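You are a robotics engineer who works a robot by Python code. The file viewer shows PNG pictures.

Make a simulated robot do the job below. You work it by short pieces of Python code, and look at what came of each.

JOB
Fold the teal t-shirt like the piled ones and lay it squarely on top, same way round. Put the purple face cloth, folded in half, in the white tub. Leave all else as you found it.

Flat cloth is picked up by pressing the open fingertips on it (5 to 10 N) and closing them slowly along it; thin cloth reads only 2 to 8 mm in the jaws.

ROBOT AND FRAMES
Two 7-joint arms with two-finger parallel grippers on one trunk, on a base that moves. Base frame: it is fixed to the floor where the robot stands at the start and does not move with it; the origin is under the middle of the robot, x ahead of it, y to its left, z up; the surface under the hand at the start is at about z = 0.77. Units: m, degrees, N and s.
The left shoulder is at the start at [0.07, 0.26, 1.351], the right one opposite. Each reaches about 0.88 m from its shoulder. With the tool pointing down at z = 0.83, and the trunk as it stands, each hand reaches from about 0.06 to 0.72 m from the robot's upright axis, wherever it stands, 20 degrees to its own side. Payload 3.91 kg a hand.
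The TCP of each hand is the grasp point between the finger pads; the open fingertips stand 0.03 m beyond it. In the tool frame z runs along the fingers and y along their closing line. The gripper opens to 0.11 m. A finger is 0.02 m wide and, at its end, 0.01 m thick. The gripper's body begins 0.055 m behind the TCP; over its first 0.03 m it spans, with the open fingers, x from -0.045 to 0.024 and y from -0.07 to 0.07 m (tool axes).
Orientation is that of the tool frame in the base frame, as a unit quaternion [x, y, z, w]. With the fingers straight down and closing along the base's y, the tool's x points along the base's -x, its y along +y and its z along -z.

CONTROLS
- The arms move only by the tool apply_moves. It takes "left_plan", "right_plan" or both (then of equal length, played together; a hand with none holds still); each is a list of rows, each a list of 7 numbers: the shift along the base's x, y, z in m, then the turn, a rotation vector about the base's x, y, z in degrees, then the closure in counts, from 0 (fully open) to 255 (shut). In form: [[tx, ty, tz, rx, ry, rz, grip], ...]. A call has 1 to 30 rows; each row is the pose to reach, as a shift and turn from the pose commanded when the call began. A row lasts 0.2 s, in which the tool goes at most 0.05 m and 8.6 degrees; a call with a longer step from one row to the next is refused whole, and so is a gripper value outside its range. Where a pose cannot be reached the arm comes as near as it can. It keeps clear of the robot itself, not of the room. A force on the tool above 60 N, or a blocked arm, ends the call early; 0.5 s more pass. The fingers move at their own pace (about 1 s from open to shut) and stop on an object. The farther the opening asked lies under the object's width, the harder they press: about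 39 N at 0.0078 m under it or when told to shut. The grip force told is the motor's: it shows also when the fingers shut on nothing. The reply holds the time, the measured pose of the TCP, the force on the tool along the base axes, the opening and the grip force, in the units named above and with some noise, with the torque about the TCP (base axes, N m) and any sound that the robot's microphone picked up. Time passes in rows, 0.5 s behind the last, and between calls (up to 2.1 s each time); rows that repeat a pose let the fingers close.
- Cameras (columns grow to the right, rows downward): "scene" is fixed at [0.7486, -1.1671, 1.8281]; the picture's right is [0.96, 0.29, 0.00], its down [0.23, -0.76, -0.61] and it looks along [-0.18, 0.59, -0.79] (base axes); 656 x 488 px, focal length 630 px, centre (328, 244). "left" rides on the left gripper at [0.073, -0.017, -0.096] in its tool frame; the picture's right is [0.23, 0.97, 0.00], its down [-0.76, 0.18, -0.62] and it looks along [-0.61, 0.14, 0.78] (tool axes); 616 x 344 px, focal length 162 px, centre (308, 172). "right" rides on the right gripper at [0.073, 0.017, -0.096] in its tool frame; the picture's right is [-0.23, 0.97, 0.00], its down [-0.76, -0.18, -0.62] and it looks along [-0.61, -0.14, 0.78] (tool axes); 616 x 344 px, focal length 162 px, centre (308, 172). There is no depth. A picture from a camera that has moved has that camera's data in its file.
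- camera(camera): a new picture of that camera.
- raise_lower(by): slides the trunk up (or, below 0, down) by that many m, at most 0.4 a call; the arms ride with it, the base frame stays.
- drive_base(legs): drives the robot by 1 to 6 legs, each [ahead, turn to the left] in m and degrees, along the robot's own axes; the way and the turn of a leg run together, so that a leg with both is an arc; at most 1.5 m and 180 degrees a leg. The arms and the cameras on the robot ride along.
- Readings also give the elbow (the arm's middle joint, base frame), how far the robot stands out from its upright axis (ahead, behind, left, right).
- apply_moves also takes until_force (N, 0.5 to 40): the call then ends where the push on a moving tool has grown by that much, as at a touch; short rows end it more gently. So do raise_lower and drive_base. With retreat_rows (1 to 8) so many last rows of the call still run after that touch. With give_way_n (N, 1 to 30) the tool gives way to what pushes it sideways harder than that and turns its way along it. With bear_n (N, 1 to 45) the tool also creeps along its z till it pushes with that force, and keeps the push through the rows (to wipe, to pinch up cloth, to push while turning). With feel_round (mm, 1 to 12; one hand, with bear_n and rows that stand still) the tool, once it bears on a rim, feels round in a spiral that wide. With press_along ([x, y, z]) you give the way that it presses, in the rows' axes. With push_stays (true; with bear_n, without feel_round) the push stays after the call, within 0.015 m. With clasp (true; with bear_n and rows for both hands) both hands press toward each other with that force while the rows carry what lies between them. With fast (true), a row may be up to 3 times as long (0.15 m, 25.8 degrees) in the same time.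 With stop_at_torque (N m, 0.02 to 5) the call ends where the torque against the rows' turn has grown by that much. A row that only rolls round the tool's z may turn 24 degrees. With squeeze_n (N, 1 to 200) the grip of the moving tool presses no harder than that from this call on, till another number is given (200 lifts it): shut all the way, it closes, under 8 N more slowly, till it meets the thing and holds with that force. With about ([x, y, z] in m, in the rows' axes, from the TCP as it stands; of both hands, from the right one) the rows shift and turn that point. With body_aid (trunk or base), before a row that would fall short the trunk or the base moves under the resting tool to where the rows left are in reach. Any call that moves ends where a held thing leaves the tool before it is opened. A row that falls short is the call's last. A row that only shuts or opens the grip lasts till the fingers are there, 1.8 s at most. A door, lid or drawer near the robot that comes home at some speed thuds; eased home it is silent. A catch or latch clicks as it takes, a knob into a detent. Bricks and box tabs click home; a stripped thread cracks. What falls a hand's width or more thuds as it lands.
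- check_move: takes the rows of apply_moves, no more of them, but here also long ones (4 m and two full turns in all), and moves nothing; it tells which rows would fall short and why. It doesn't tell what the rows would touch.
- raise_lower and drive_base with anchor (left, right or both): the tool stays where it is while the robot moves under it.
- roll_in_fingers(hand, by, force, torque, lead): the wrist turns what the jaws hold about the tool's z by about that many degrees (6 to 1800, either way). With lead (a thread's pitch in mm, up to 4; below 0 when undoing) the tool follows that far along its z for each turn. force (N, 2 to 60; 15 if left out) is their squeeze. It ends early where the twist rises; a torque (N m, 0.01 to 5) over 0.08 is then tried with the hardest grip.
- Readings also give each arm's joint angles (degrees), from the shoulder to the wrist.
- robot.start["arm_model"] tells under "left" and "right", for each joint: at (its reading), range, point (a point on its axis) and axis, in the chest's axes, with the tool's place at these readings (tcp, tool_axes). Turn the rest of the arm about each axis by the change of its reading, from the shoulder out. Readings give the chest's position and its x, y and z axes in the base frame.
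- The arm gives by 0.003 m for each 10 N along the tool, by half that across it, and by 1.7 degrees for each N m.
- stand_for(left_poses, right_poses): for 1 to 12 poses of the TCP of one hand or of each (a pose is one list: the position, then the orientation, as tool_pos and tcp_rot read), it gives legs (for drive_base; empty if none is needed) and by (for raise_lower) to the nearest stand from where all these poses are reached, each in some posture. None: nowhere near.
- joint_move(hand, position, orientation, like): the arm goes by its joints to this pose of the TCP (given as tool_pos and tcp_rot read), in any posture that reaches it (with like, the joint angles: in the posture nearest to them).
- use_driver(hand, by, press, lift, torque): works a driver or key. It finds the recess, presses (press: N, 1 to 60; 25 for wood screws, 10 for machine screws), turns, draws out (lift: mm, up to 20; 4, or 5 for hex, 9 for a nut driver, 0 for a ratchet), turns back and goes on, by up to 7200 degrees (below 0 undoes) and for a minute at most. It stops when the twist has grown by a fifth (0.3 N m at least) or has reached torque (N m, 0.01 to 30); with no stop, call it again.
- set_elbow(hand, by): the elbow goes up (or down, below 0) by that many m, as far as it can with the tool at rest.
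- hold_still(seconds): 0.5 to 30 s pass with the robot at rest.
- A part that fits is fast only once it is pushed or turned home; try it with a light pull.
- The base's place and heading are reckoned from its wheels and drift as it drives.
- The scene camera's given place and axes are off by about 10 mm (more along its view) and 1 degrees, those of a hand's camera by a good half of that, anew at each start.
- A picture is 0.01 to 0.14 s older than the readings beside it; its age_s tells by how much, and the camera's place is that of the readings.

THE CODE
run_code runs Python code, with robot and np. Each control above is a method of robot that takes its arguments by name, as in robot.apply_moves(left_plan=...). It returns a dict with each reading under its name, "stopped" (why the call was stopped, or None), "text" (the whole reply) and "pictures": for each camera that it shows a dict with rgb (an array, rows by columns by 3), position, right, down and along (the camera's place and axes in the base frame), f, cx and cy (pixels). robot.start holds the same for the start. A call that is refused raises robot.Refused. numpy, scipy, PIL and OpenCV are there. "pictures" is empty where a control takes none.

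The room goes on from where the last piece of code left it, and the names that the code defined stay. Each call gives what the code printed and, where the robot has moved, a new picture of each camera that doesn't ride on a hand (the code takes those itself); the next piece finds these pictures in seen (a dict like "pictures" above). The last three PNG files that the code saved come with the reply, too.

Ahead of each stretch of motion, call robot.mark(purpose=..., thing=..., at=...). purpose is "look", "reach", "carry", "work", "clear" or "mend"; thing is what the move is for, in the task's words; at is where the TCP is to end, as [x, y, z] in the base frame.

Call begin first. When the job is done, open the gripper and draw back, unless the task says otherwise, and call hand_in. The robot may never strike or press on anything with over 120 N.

Request:
begin()

```text
The code runs in /workdir/runs/start0.
time: 0.0
left_tool_pos: [0.4555, 0.0378, 0.966]
left_tcp_rot: [0.0, 1.0, 0.0, 0.0]
left_contact_force: [0.0, 0.0, 0.0]
left_moment: [0.0, 0.0, 0.0]
left_finger_gap: 0.11
left_grasp_force: 0.0
left_joint angles: [102.5, -6.9, -137.9, 100.0, -39.6, 4.8, -166.4]
left_elbow: [0.439, 0.194, 1.409]
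right_tool_pos: [0.3973, -0.3469, 0.9615]
right_tcp_rot: [0.0, 1.0, 0.0, 0.0]
right_contact_force: [0.0, 0.0, 0.0]
right_moment: [0.0, 0.0, 0.0]
right_finger_gap: 0.11
right_grasp_force: 0.0
right_joint angles: [80.3, 54.4, -105.0, 120.0, -72.7, -16.2, 153.8]
right_elbow: [0.31, -0.55, 1.301]
trunk travel left (down, up): [-0.861, 0.079]
robot x, y, heading: [-0.0042, 0.0031, -0.1]
stands out: [0.5, 0.28, 0.32, 0.62]
chest position: [0.0002, -0.0003, 1.3504]
chest axes: [[1.0, 0.0, -0.0002], [0.0, 1.0, 0.0002], [0.0002, -0.0002, 1.0]]
at 0 s; pictures: scene
```

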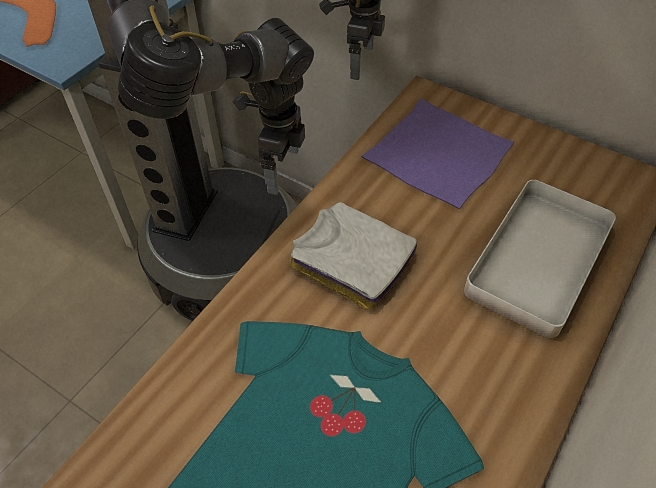

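```python
from PIL import Image
import cv2, json
print(robot.start.keys())
print(robot.start['arm_model'])
sc=robot.start['pictures']['scene']
print({k:v for k,v in sc.items() if k!='rgb'})
def save(p,name,s=2,crop=None):
    im=Image.fromarray(p['rgb'] if isinstance(p,dict) else p)
    if crop: im=im.crop(crop)
    im=im.resize((int(im.width*s),int(im.height*s)),Image.LANCZOS); im.save(name)
L=robot.camera(camera='left')['pictures']['left']; R=robot.camera(camera='right')['pictures']['right']
save(sc,'scene.png',2.2); save(L,'l.png',2); save(R,'r.png',2)
print({k:v for k,v in L.items() if k!='rgb'})
```

```text
dict_keys(['stopped', 'text', 'time', 'left_tool_pos', 'left_tcp_rot', 'left_contact_force', 'left_moment', 'left_finger_gap', 'left_grasp_force', 'left_joint angles', 'left_elbow', 'right_tool_pos', 'right_tcp_rot', 'right_contact_force', 'right_moment', 'right_finger_gap', 'right_grasp_force', 'right_joint angles', 'right_elbow', 'trunk travel left (down, up)', 'robot x, y, heading', 'stands out', 'chest position', 'chest axes', 'pictures', 'arm_model'])
{'left': {'at': [102.54, -6.93, -137.93, 99.97, -39.58, 4.84, -166.41], 'range': [[-66.0, 170.0], [-23.0, 147.0], [-147.0, 147.0], [2.0, 144.0], [-84.0, 84.0], [-115.0, 115.0], [-172.0, 172.0]], 'point': [[0.0698, 0.1881, 0.0], [0.0698, 0.2604, 0.0], [0.1798, 0.2467, 0.0245], [0.439, 0.1941, 0.0587], [0.4489, 0.0397, -0.117], [0.4552, 0.0382, -0.1942], [0.4552, 0.0382, -0.2492]], 'axis': [[0.0, -1.0, 0.0002], [-0.2174, 0.0002, 0.9761], [-0.969, 0.1207, -0.2158], [0.2331, 0.7368, -0.6347], [-0.9686, 0.2341, -0.084], [0.2349, 0.972, 0.0002], [0.0003, -0.0002, 1.0]], 'slides': [False, False, False, False, False, False, False], 'tcp': [0.4552, 0.0382, -0.3842], 'tool_axes': [[-1.0, 0.0, 0.0003], [0.0, 1.0, 0.0002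], [-0.0003, 0.0002, -1.0]]}, 'right': {'at': [80.26, 54.41, -104.97, 120.02, -72.67, -16.19, 153.84], 'range': [[-66.0, 170.0], [-23.0, 147.0], [-147.0, 147.0], [2.0, 144.0], [-84.0, 84.0], [-115.0, 115.0], [-172.0, 172.0]], 'point': [[0.0698, -0.1875, 0.0001], [0.0698, -0.2599, 0.0001], [0.1349, -0.3522, -0.011], [0.3095, -0.5501, -0.049], [0.4164, -0.3559, -0.1242], [0.397, -0.3464, -0.1986], [0.397, -0.3464, -0.2536]], 'axis': [[0.0, -1.0, 0.0002], [-0.1691, -0.0002, -0.9856], [0.5736, -0.8132, -0.0982], [0.3704, 0.1505, 0.9166], [0.8622, -0.4229, -0.2789], [0.4402, 0.8979, -0.0004], [-0.0003, -0.0003, -1.0]], 'slides': [False, False, False, False, False, False, False], 'tcp': [0.3969, -0.3464, -0.3886], 'tool_axes': [[-1.0, -0.0008, 0.0003], [-0.0008, 1.0, -0.0003], [-0.0003, -0.0003, -1.0]]}}
{'position': array([ 0.7486, -1.1671,  1.8281]), 'right': array([0.9573, 0.2893, 0.    ]), 'down': array([ 0.2287, -0.7569, -0.6122]), 'along': array([-0.1771,  0.586 , -0.7907]), 'f': 629.5, 'cx': 328.0, 'cy': 244.0, 'age_s': 0.035}
{'position': array([0.3826, 0.0211, 1.062 ]), 'right': array([-2.276e-01,  9.737e-01,  8.000e-04]), 'down': array([0.7621, 0.1776, 0.6227]), 'along': array([ 0.6062,  0.1424, -0.7824]), 'f': 161.5, 'cx': 308.0, 'cy': 172.0, 'age_s': 0.036}
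at 0 s; pictures: scene.png, l.png, r.png
```

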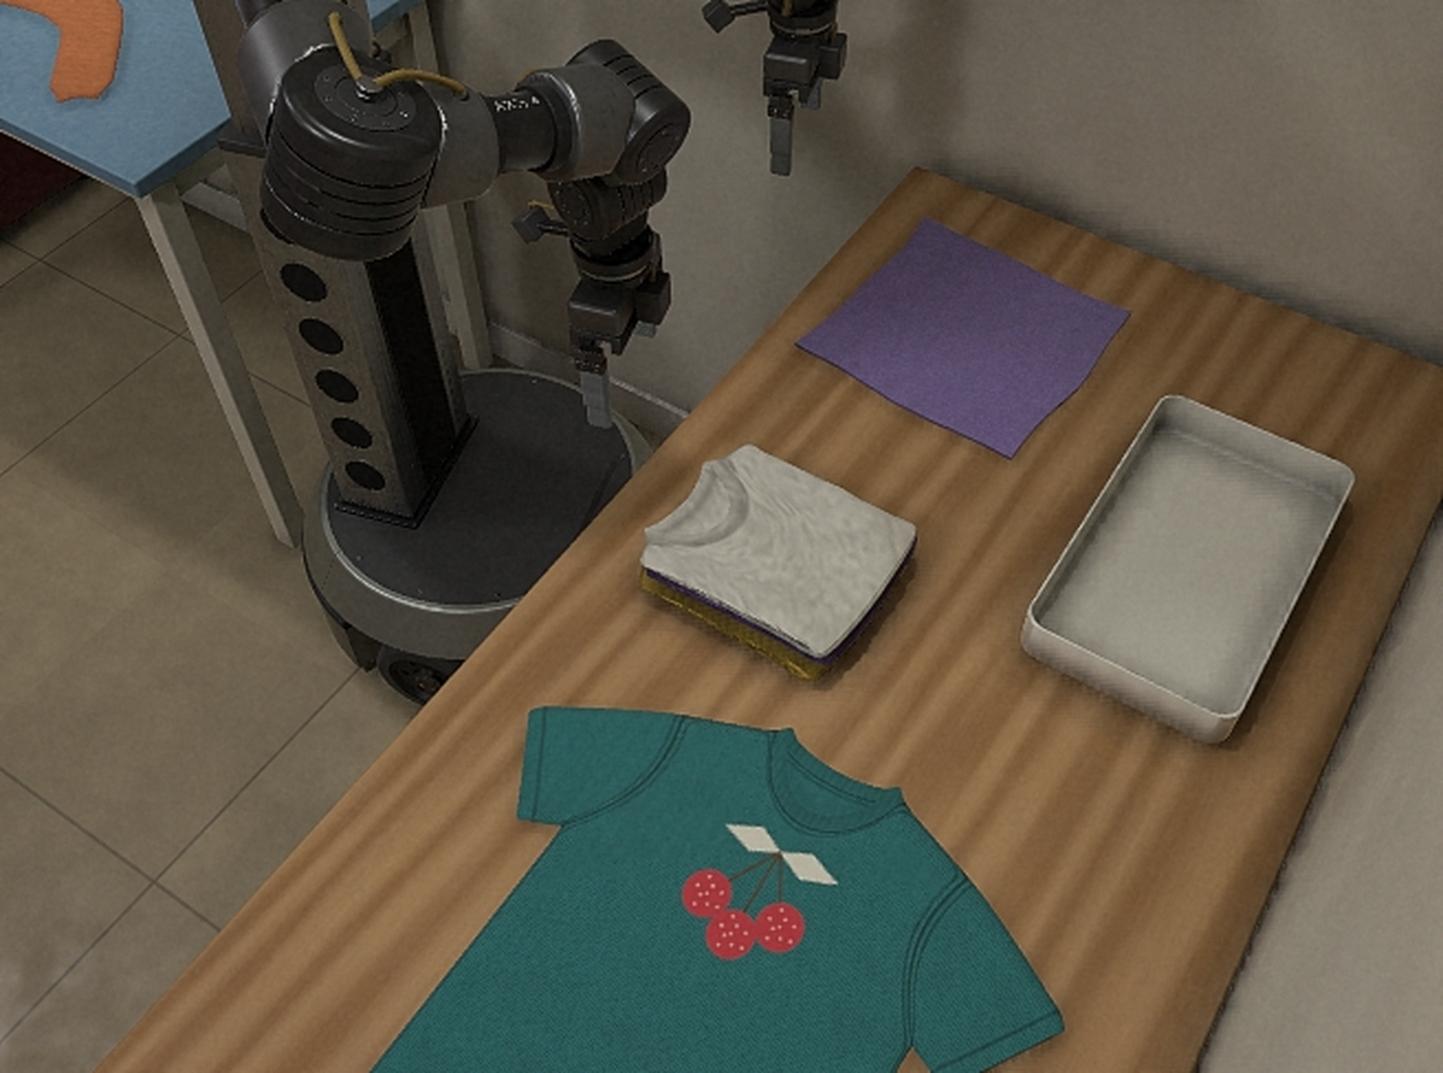

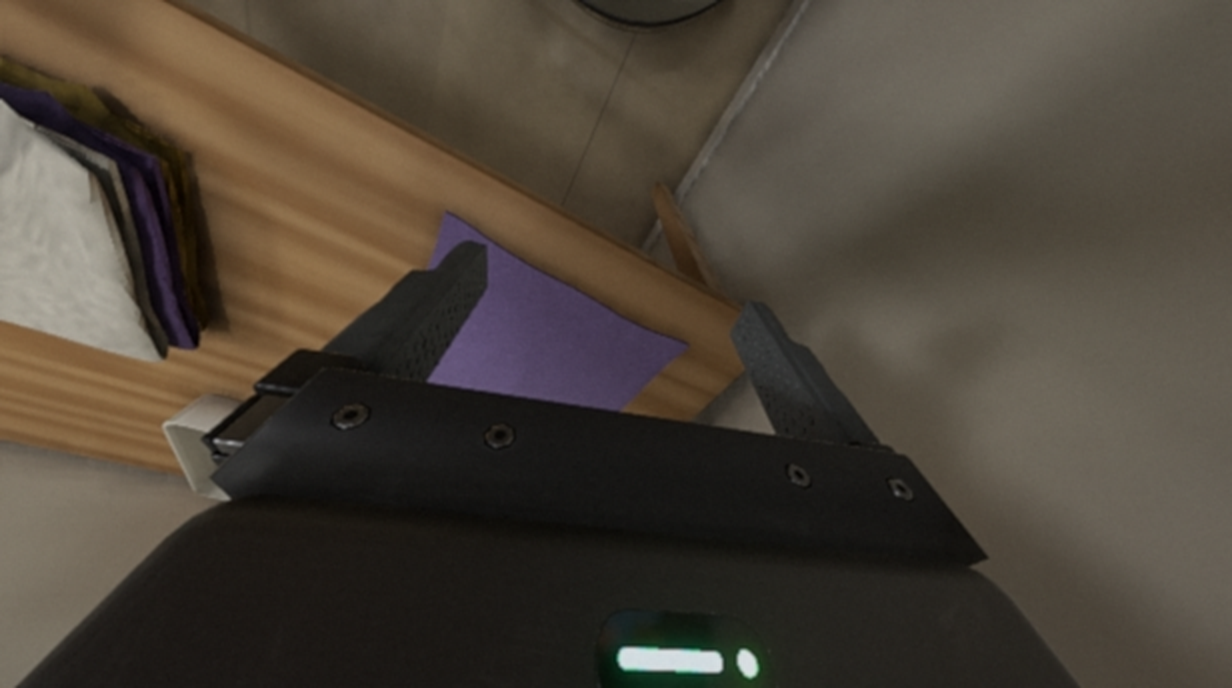

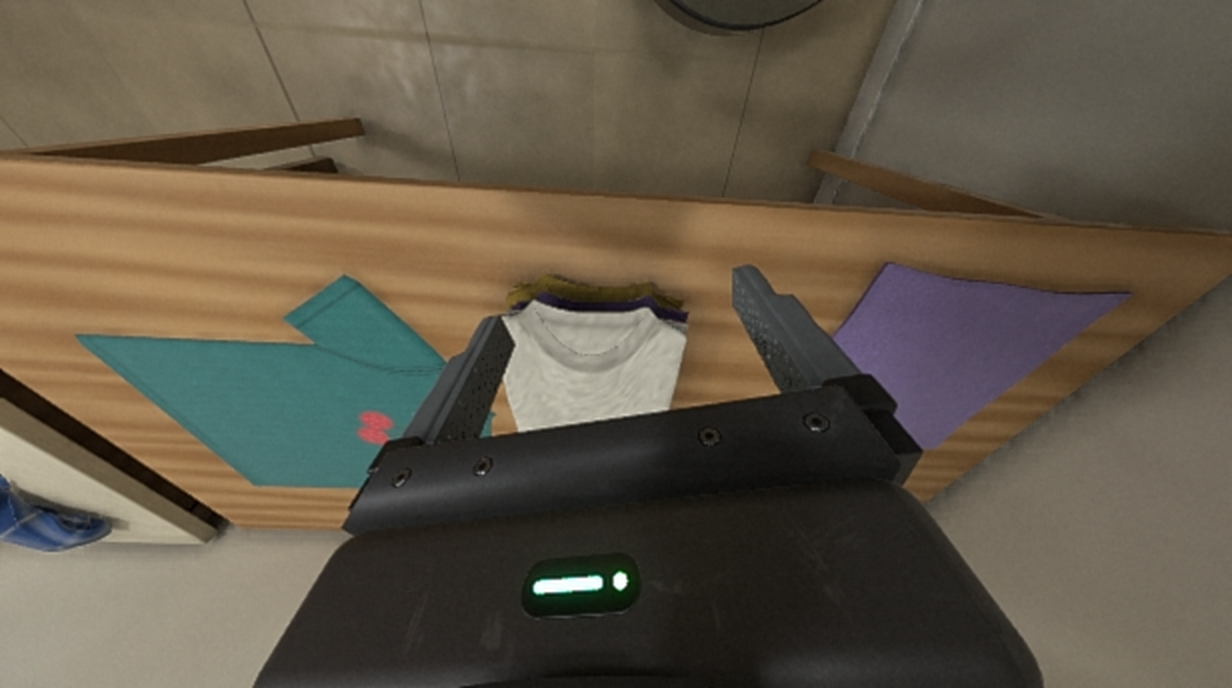

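```python
def ray(p,u,v):
    d=p['along']+p['right']*(u-p['cx'])/p['f']+p['down']*(v-p['cy'])/p['f']
    return d
def bp(p,u,v,z=0.77):
    d=ray(p,u,v); t=(z-p['position'][2])/d[2]; return p['position']+t*d
def proj(p,X):
    d=np.asarray(X)-p['position']; w=d@p['along']
    return np.stack([p['cx']+p['f']*(d@p['right'])/w, p['cy']+p['f']*(d@p['down'])/w],-1)
def ortho(p,name,z=0.77,xr=(0.25,1.2),yr=(-1.4,0.35),res=0.00125,grid=0.1,ret=False):
    # picture: up = +x, left = +y
    xs=np.arange(xr[1],xr[0],-res); ys=np.arange(yr[1],yr[0],-res)
    X,Y=np.meshgrid(xs,ys,indexing='ij'); P=np.stack([X,Y,np.full_like(X,z)],-1)
    uv=proj(p,P).astype(np.float32); w=(P-p['position'])@p['along']
    uv[w<=0.01]=-10
    im=cv2.remap(p['rgb'],uv[...,0],uv[...,1],cv2.INTER_CUBIC)
    if ret: return im
    im=im.copy()
    if grid:
      ov=im.copy()
      for x in np.arange(np.ceil(xr[0]/grid)*grid,xr[1],grid):
        r=int(round((xr[1]-x)/res)); cv2.line(ov,(0,r),(im.shape[1],r),(255,255,0),1); cv2.putText(im,'%.2f'%x,(2,r-2),0,0.45,(255,255,255),1);cv2.putText(ov,'%.2f'%x,(2,r-2),0,0.45,(255,255,255),1)
      for y in np.arange(np.ceil(yr[0]/grid)*grid,yr[1],grid):
        c=int(round((yr[1]-y)/res)); cv2.line(ov,(c,0),(c,im.shape[0]),(255,255,0),1); cv2.putText(im,'%.2f'%y,(c+2,12),0,0.45,(255,255,255),1);cv2.putText(ov,'%.2f'%y,(c+2,12),0,0.45,(255,255,255),1)
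      im=cv2.addWeighted(im,0.7,ov,0.3,0)
    Image.fromarray(im).save(name)
ortho(sc,'o1.png'); ortho(R,'o2.png'); ortho(L,'o3.png')
```

```text
at 0 s; pictures: o1.png, o2.png, o3.png
```

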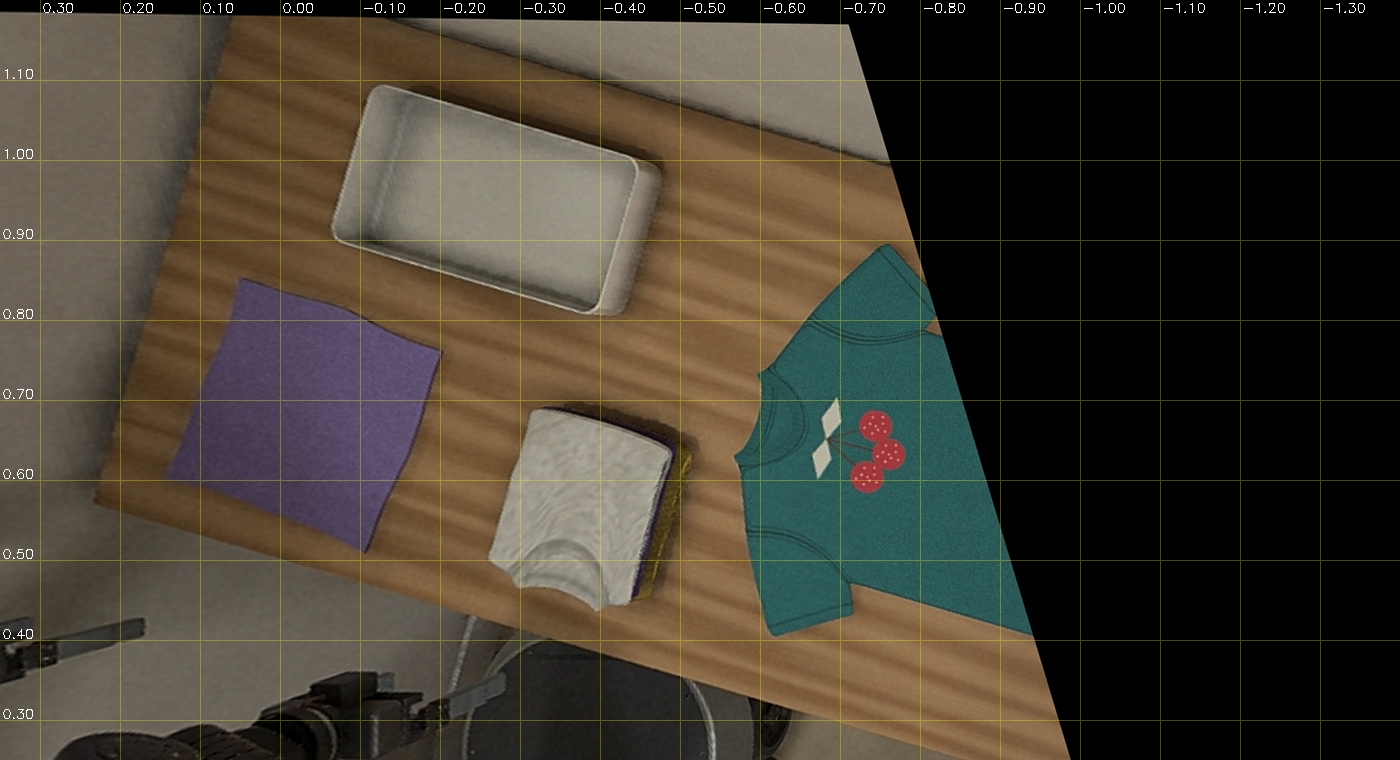

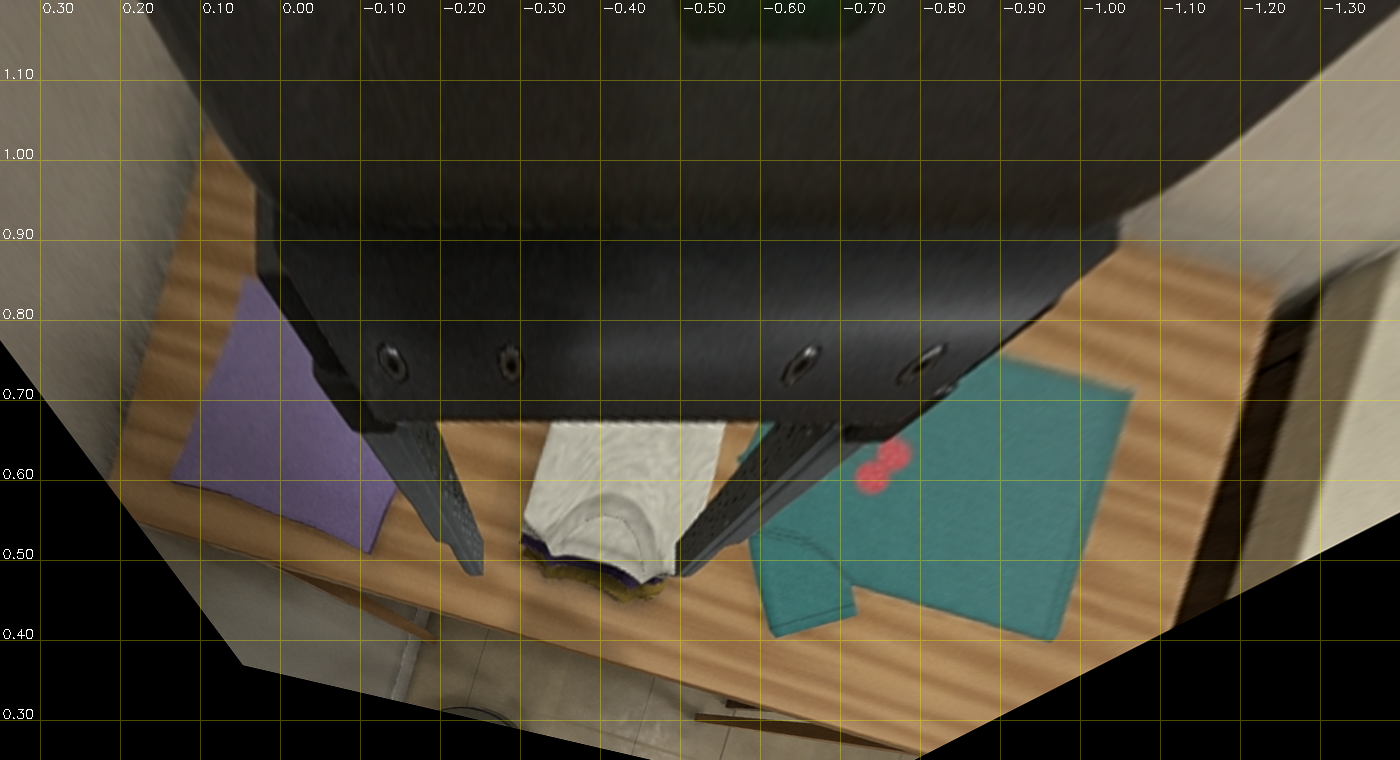

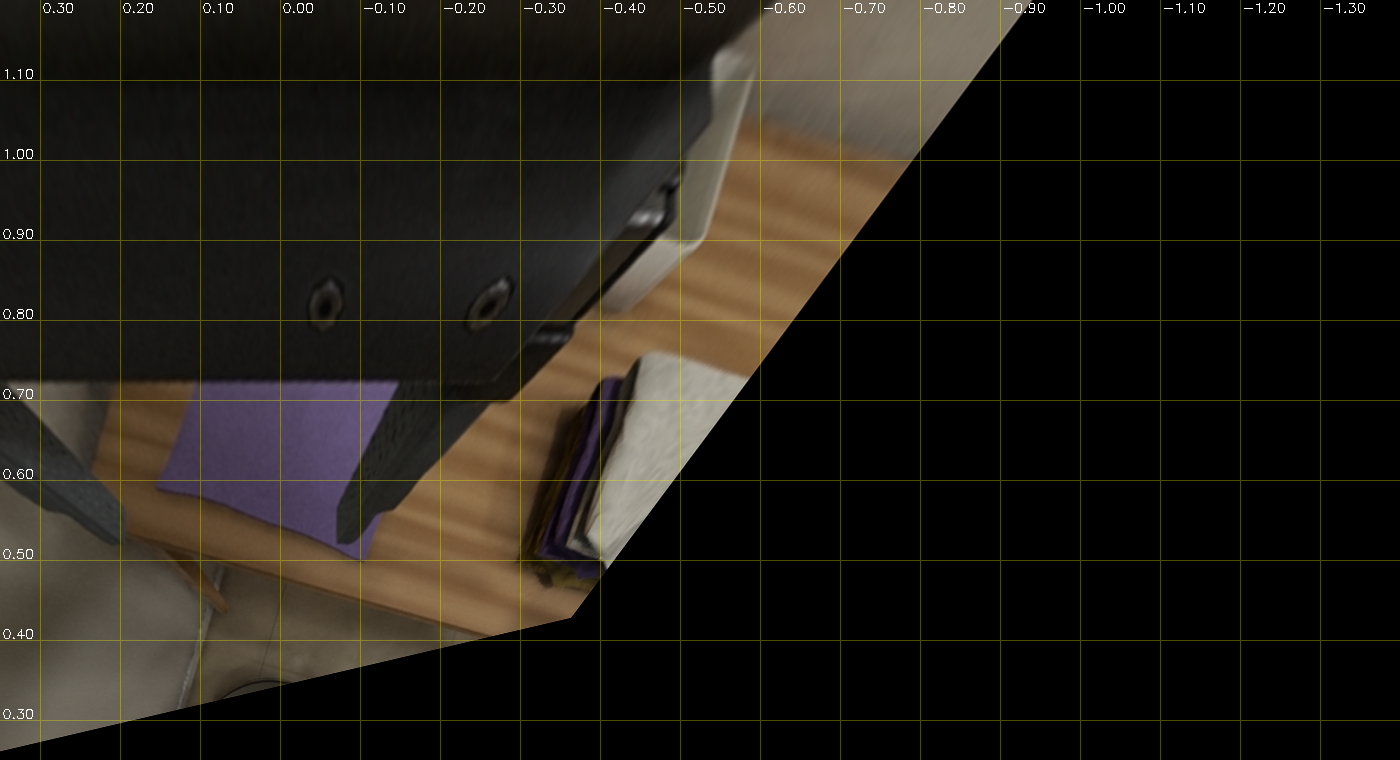

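```python
def avg(cam,n=8):
    ps=[robot.camera(camera=cam)['pictures'][cam] for i in range(n)]
    p=dict(ps[-1]); p['rgb']=np.clip(np.mean([q['rgb'].astype(float) for q in ps],0)+0.5,0,255).astype(np.uint8); return p
sc0=avg('scene',8); R0=avg('right',6); L0=avg('left',6)
def gam(a,g=0.7): return (255*(a/255.)**g).astype(np.uint8)
save(gam(sc0['rgb']),'a.png',8,(280,190,430,320))
save(gam(R0['rgb']),'b.png',10,(240,125,360,225))
save(gam(L0['rgb']),'c.png',7,(0,15,130,190))
```

```text
at 0 s; pictures: a.png, b.png, c.png
```

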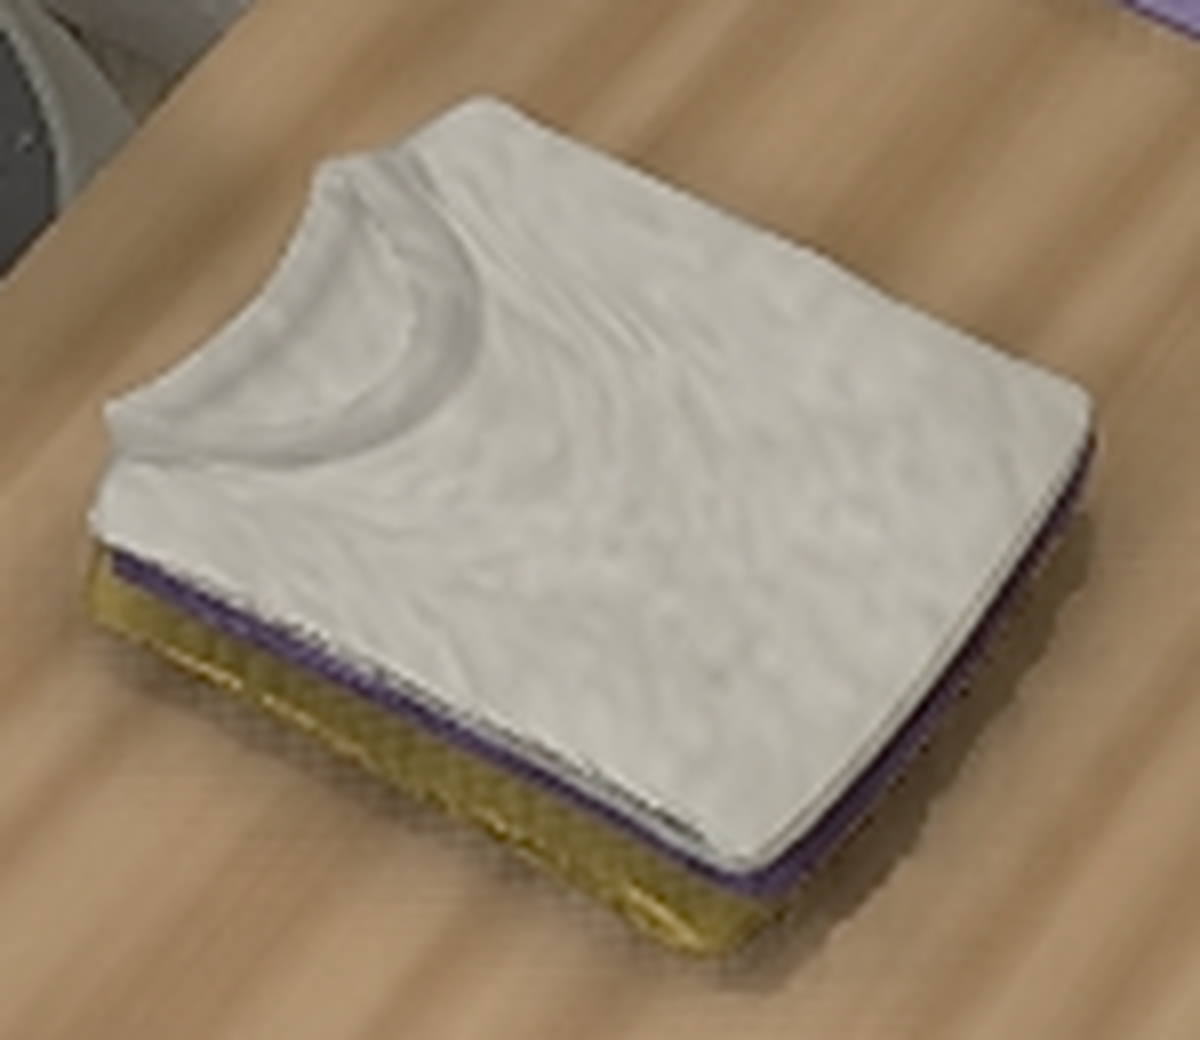

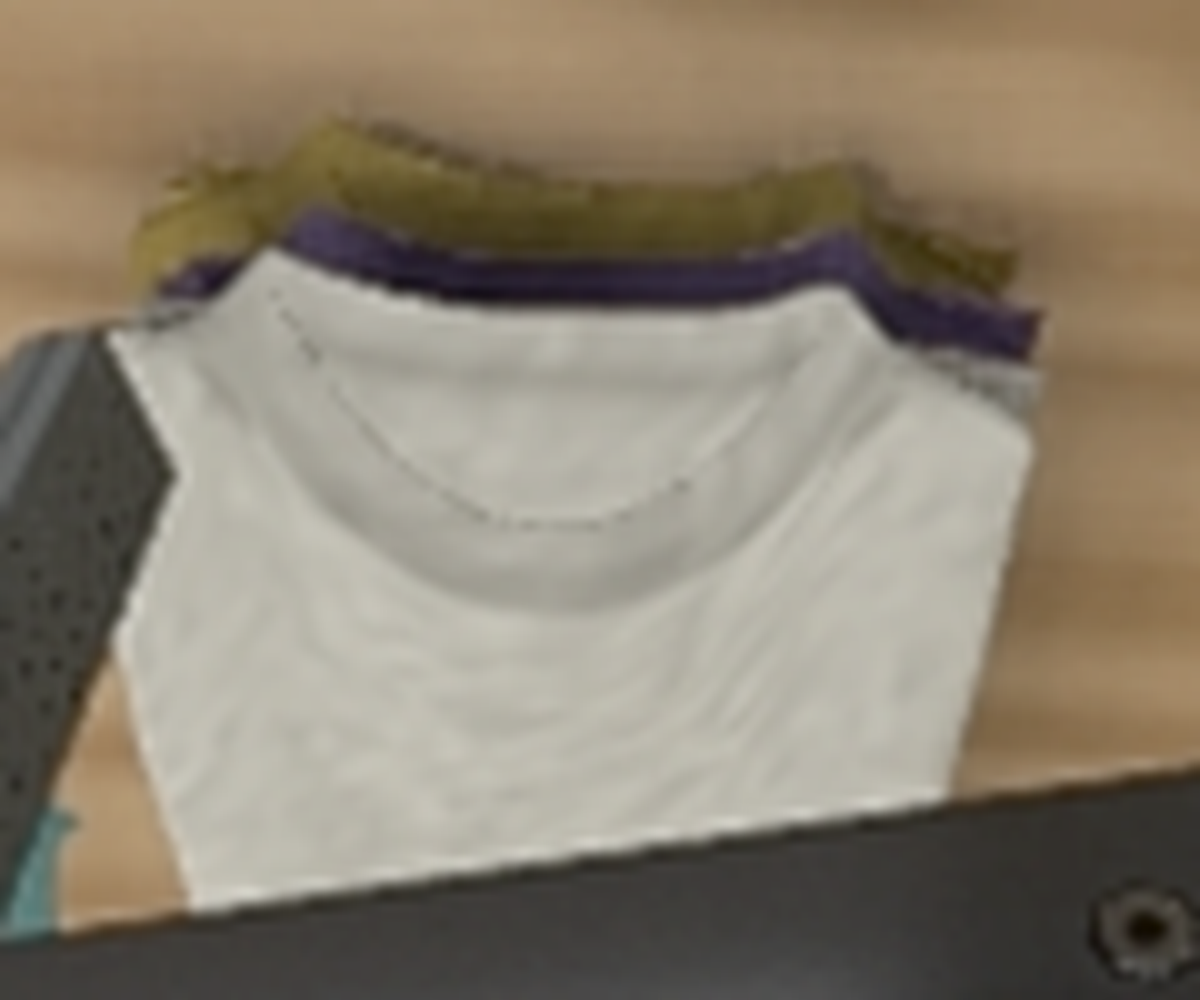

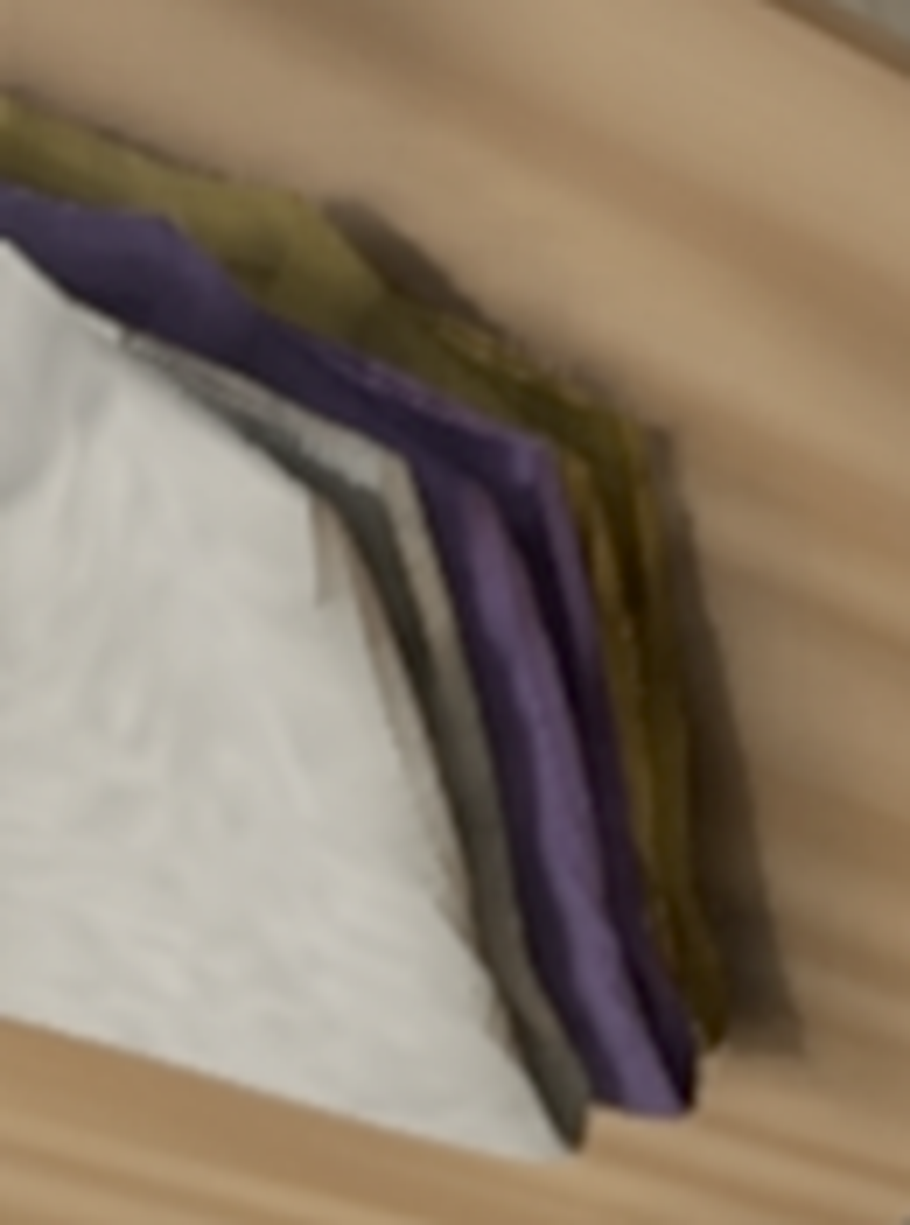

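```python
save(gam(sc0['rgb']),'a.png',5,(220,300,500,488))
save(gam(sc0['rgb']),'b.png',10,(320,315,440,415))
# table edge
e1=bp(sc0,918/2.2,168/2.2); e2=bp(sc0,97/2.2,1070/2.2); print(e1,e2,np.degrees(np.arctan2(e1[0]-e2[0],e1[1]-e2[1])))
e1=bp(R0,1228/2,233/2); e2=bp(R0,2/2,154/2); print(e1,e2,np.degrees(np.arctan2(e1[0]-e2[0],e1[1]-e2[1])))
```

```text
[0.57624281 0.22970159 0.77      ] [ 0.21171935 -0.99792231  0.77      ] 16.537952436254947
[0.54735583 0.17791233 0.77      ] [ 0.25722347 -0.80199104  0.77      ] 16.493106395021396
at 0 s; pictures: a.png, b.png
```

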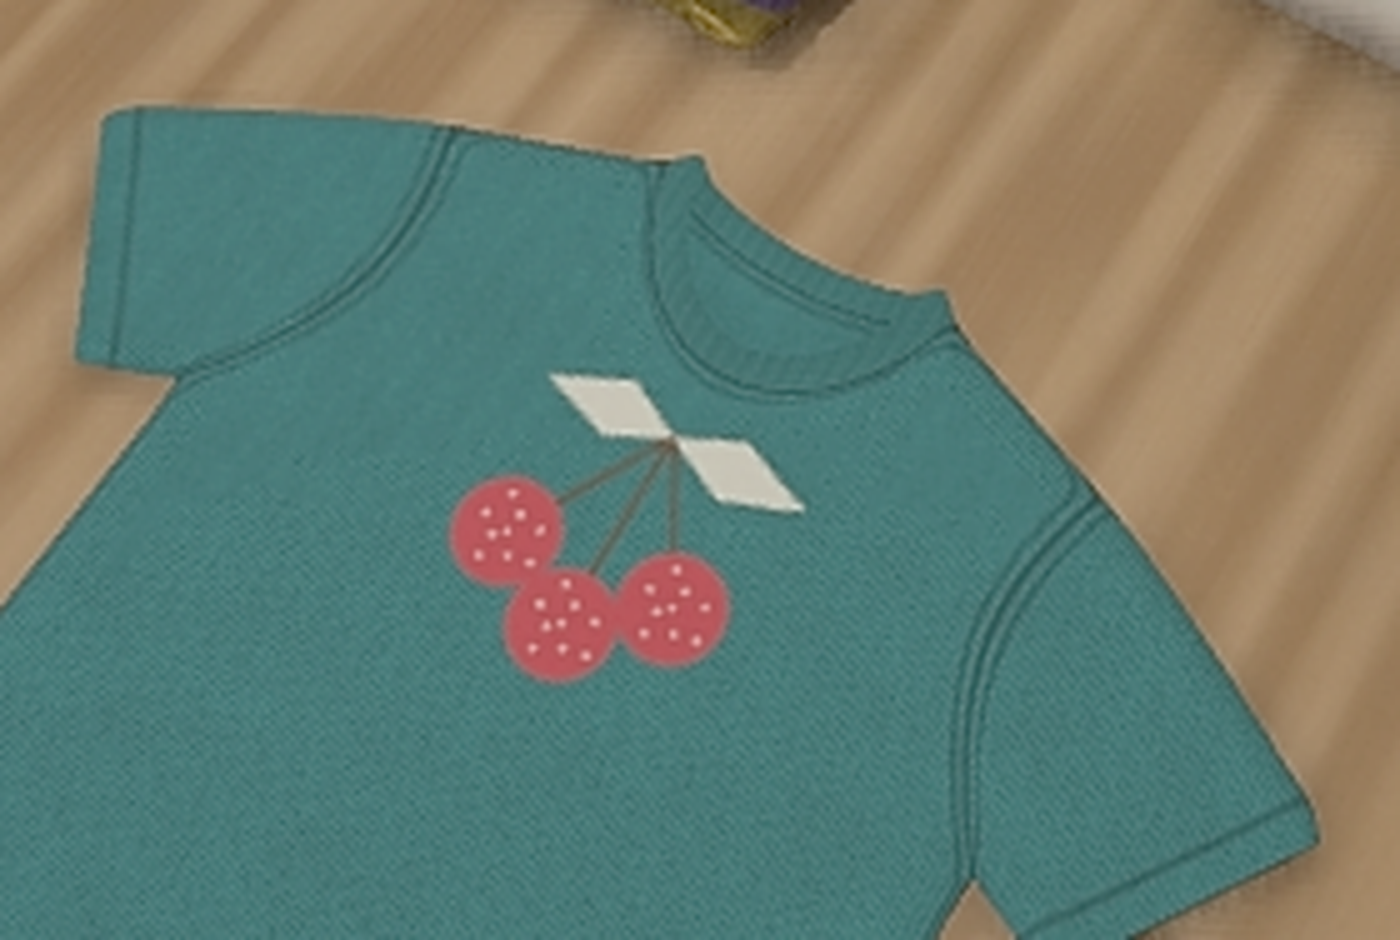

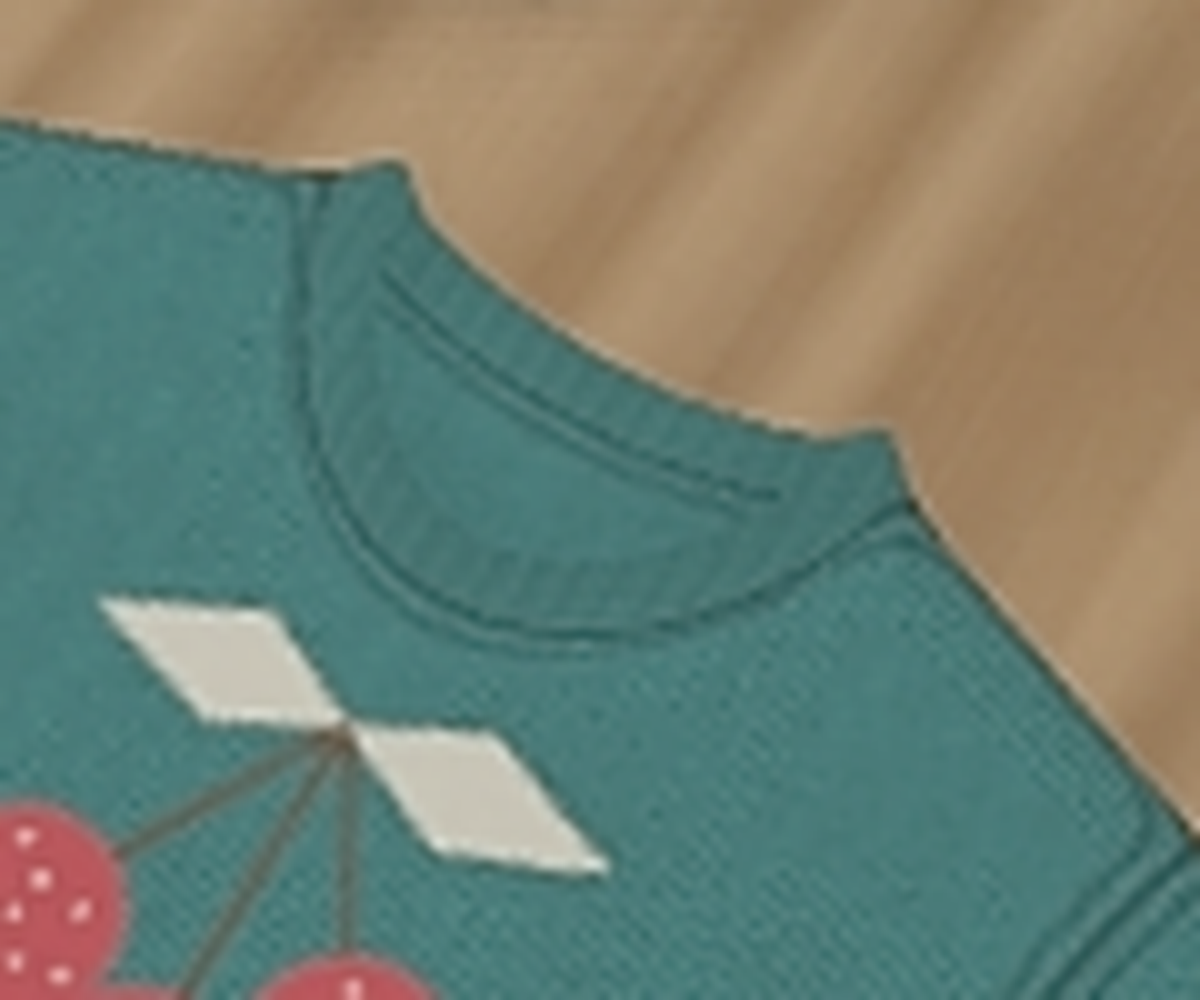

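```python
import time
from scipy.spatial.transform import Rotation as Rot, Slerp
TH=np.radians(-16.5)
U=np.array([np.cos(TH),np.sin(TH),0]); V=np.array([-np.sin(TH),np.cos(TH),0]); Z=np.array([0,0,1.])
def T2B(u,v,z): return u*U+v*V+z*Z
def B2T(p): p=np.asarray(p,float); return np.stack([p@U,p@V,p[...,2]],-1)
def bpt(p,a,b,z=0.77): return np.round(B2T(bp(p,a,b,z)),4)
def tri(obs):
    A=np.zeros((3,3)); b=np.zeros(3)
    for p,a,c in obs:
        d=ray(p,a,c); d/=np.linalg.norm(d); M=np.eye(3)-np.outer(d,d); A+=M; b+=M@p['position']
    X=np.linalg.solve(A,b); err=[np.round(proj(p,X)-[a,c],1) for p,a,c in obs]
    return np.round(B2T(X),4),err
def orthoT(p,name=None,z=0.77,ur=(0.42,1.2),vr=(-1.0,0.42),res=0.001,grid=0.05,g=0.75,marks=()):
    us=np.arange(ur[1],ur[0],-res); vs=np.arange(vr[1],vr[0],-res)
    A,B=np.meshgrid(us,vs,indexing='ij'); P=A[...,None]*U+B[...,None]*V+z*Z
    uv=(proj(p,P)-0.5).astype(np.float32); w=(P-p['position'])@p['along']; uv[w<=0.01]=-10
    im=gam(cv2.remap(p['rgb'],uv[...,0],uv[...,1],cv2.INTER_CUBIC),g).copy()
    if grid:
      ov=im.copy()
      for x in np.arange(np.ceil(ur[0]/grid)*grid,ur[1],grid):
        r=int(round((ur[1]-x)/res)); cv2.line(ov,(0,r),(im.shape[1],r),(255,255,0),1)
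        for I in (im,ov): cv2.putText(I,'%.2f'%x,(2,r-2),0,0.4,(255,255,255),1)
      for y in np.arange(np.ceil(vr[0]/grid)*grid,vr[1],grid):
        c=int(round((vr[1]-y)/res)); cv2.line(ov,(c,0),(c,im.shape[0]),(255,255,0),1)
        for I in (im,ov): cv2.putText(I,'%.2f'%y,(c+2,12),0,0.4,(255,255,255),1)
      im=cv2.addWeighted(im,0.78,ov,0.22,0)
    for m in marks: cv2.drawMarker(im,(int((vr[1]-m[1])/res),int((ur[1]-m[0])/res)),(255,0,0),cv2.MARKER_CROSS,12,1)
    if name: Image.fromarray(im).save(name)
    return im
orthoT(sc0,'a.png'); orthoT(R0,'b.png')
orthoT(sc0,'c.png',z=0,ur=(-1.0,0.9),vr=(-1.2,0.6),res=0.002,grid=0.1)
# pile top: collar tips, corners
print(tri([(sc0,280+108/8,190+405/8),(R0,240+272/10,125+250/10)]))
print(tri([(sc0,280+320/8,190+165/8),(R0,240+840/10,125+288/10),(L0,0+5/7,15+240/7)]))
print(tri([(sc0,280+480/8,190+95/8),(R0,240+1030/10,125+450/10),(L0,310/7,15+490/7)]))
print(tri([(sc0,280+1090/8,190+395/8),(L0,565/7,15+1158/7)]))
```

```text
(array([ 0.5541, -0.2845,  0.8158]), [array([-0.9,  0.3]), array([0.9, 0.7])])
(array([ 0.5528, -0.1882,  0.8171]), [array([-1.6, -0.3]), array([-0.3, -0.5]), array([4.1, 4.5])])
(array([ 0.5777, -0.1509,  0.8242]), [array([-2.2,  0.1]), array([-0.1, -1.8]), array([2.7, 6.1])])
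(array([ 0.7644, -0.1519,  0.8255]), [array([-1.1,  0.4]), array([0.9, 1.1])])
at 0 s; pictures: a.png, b.png, c.png
```

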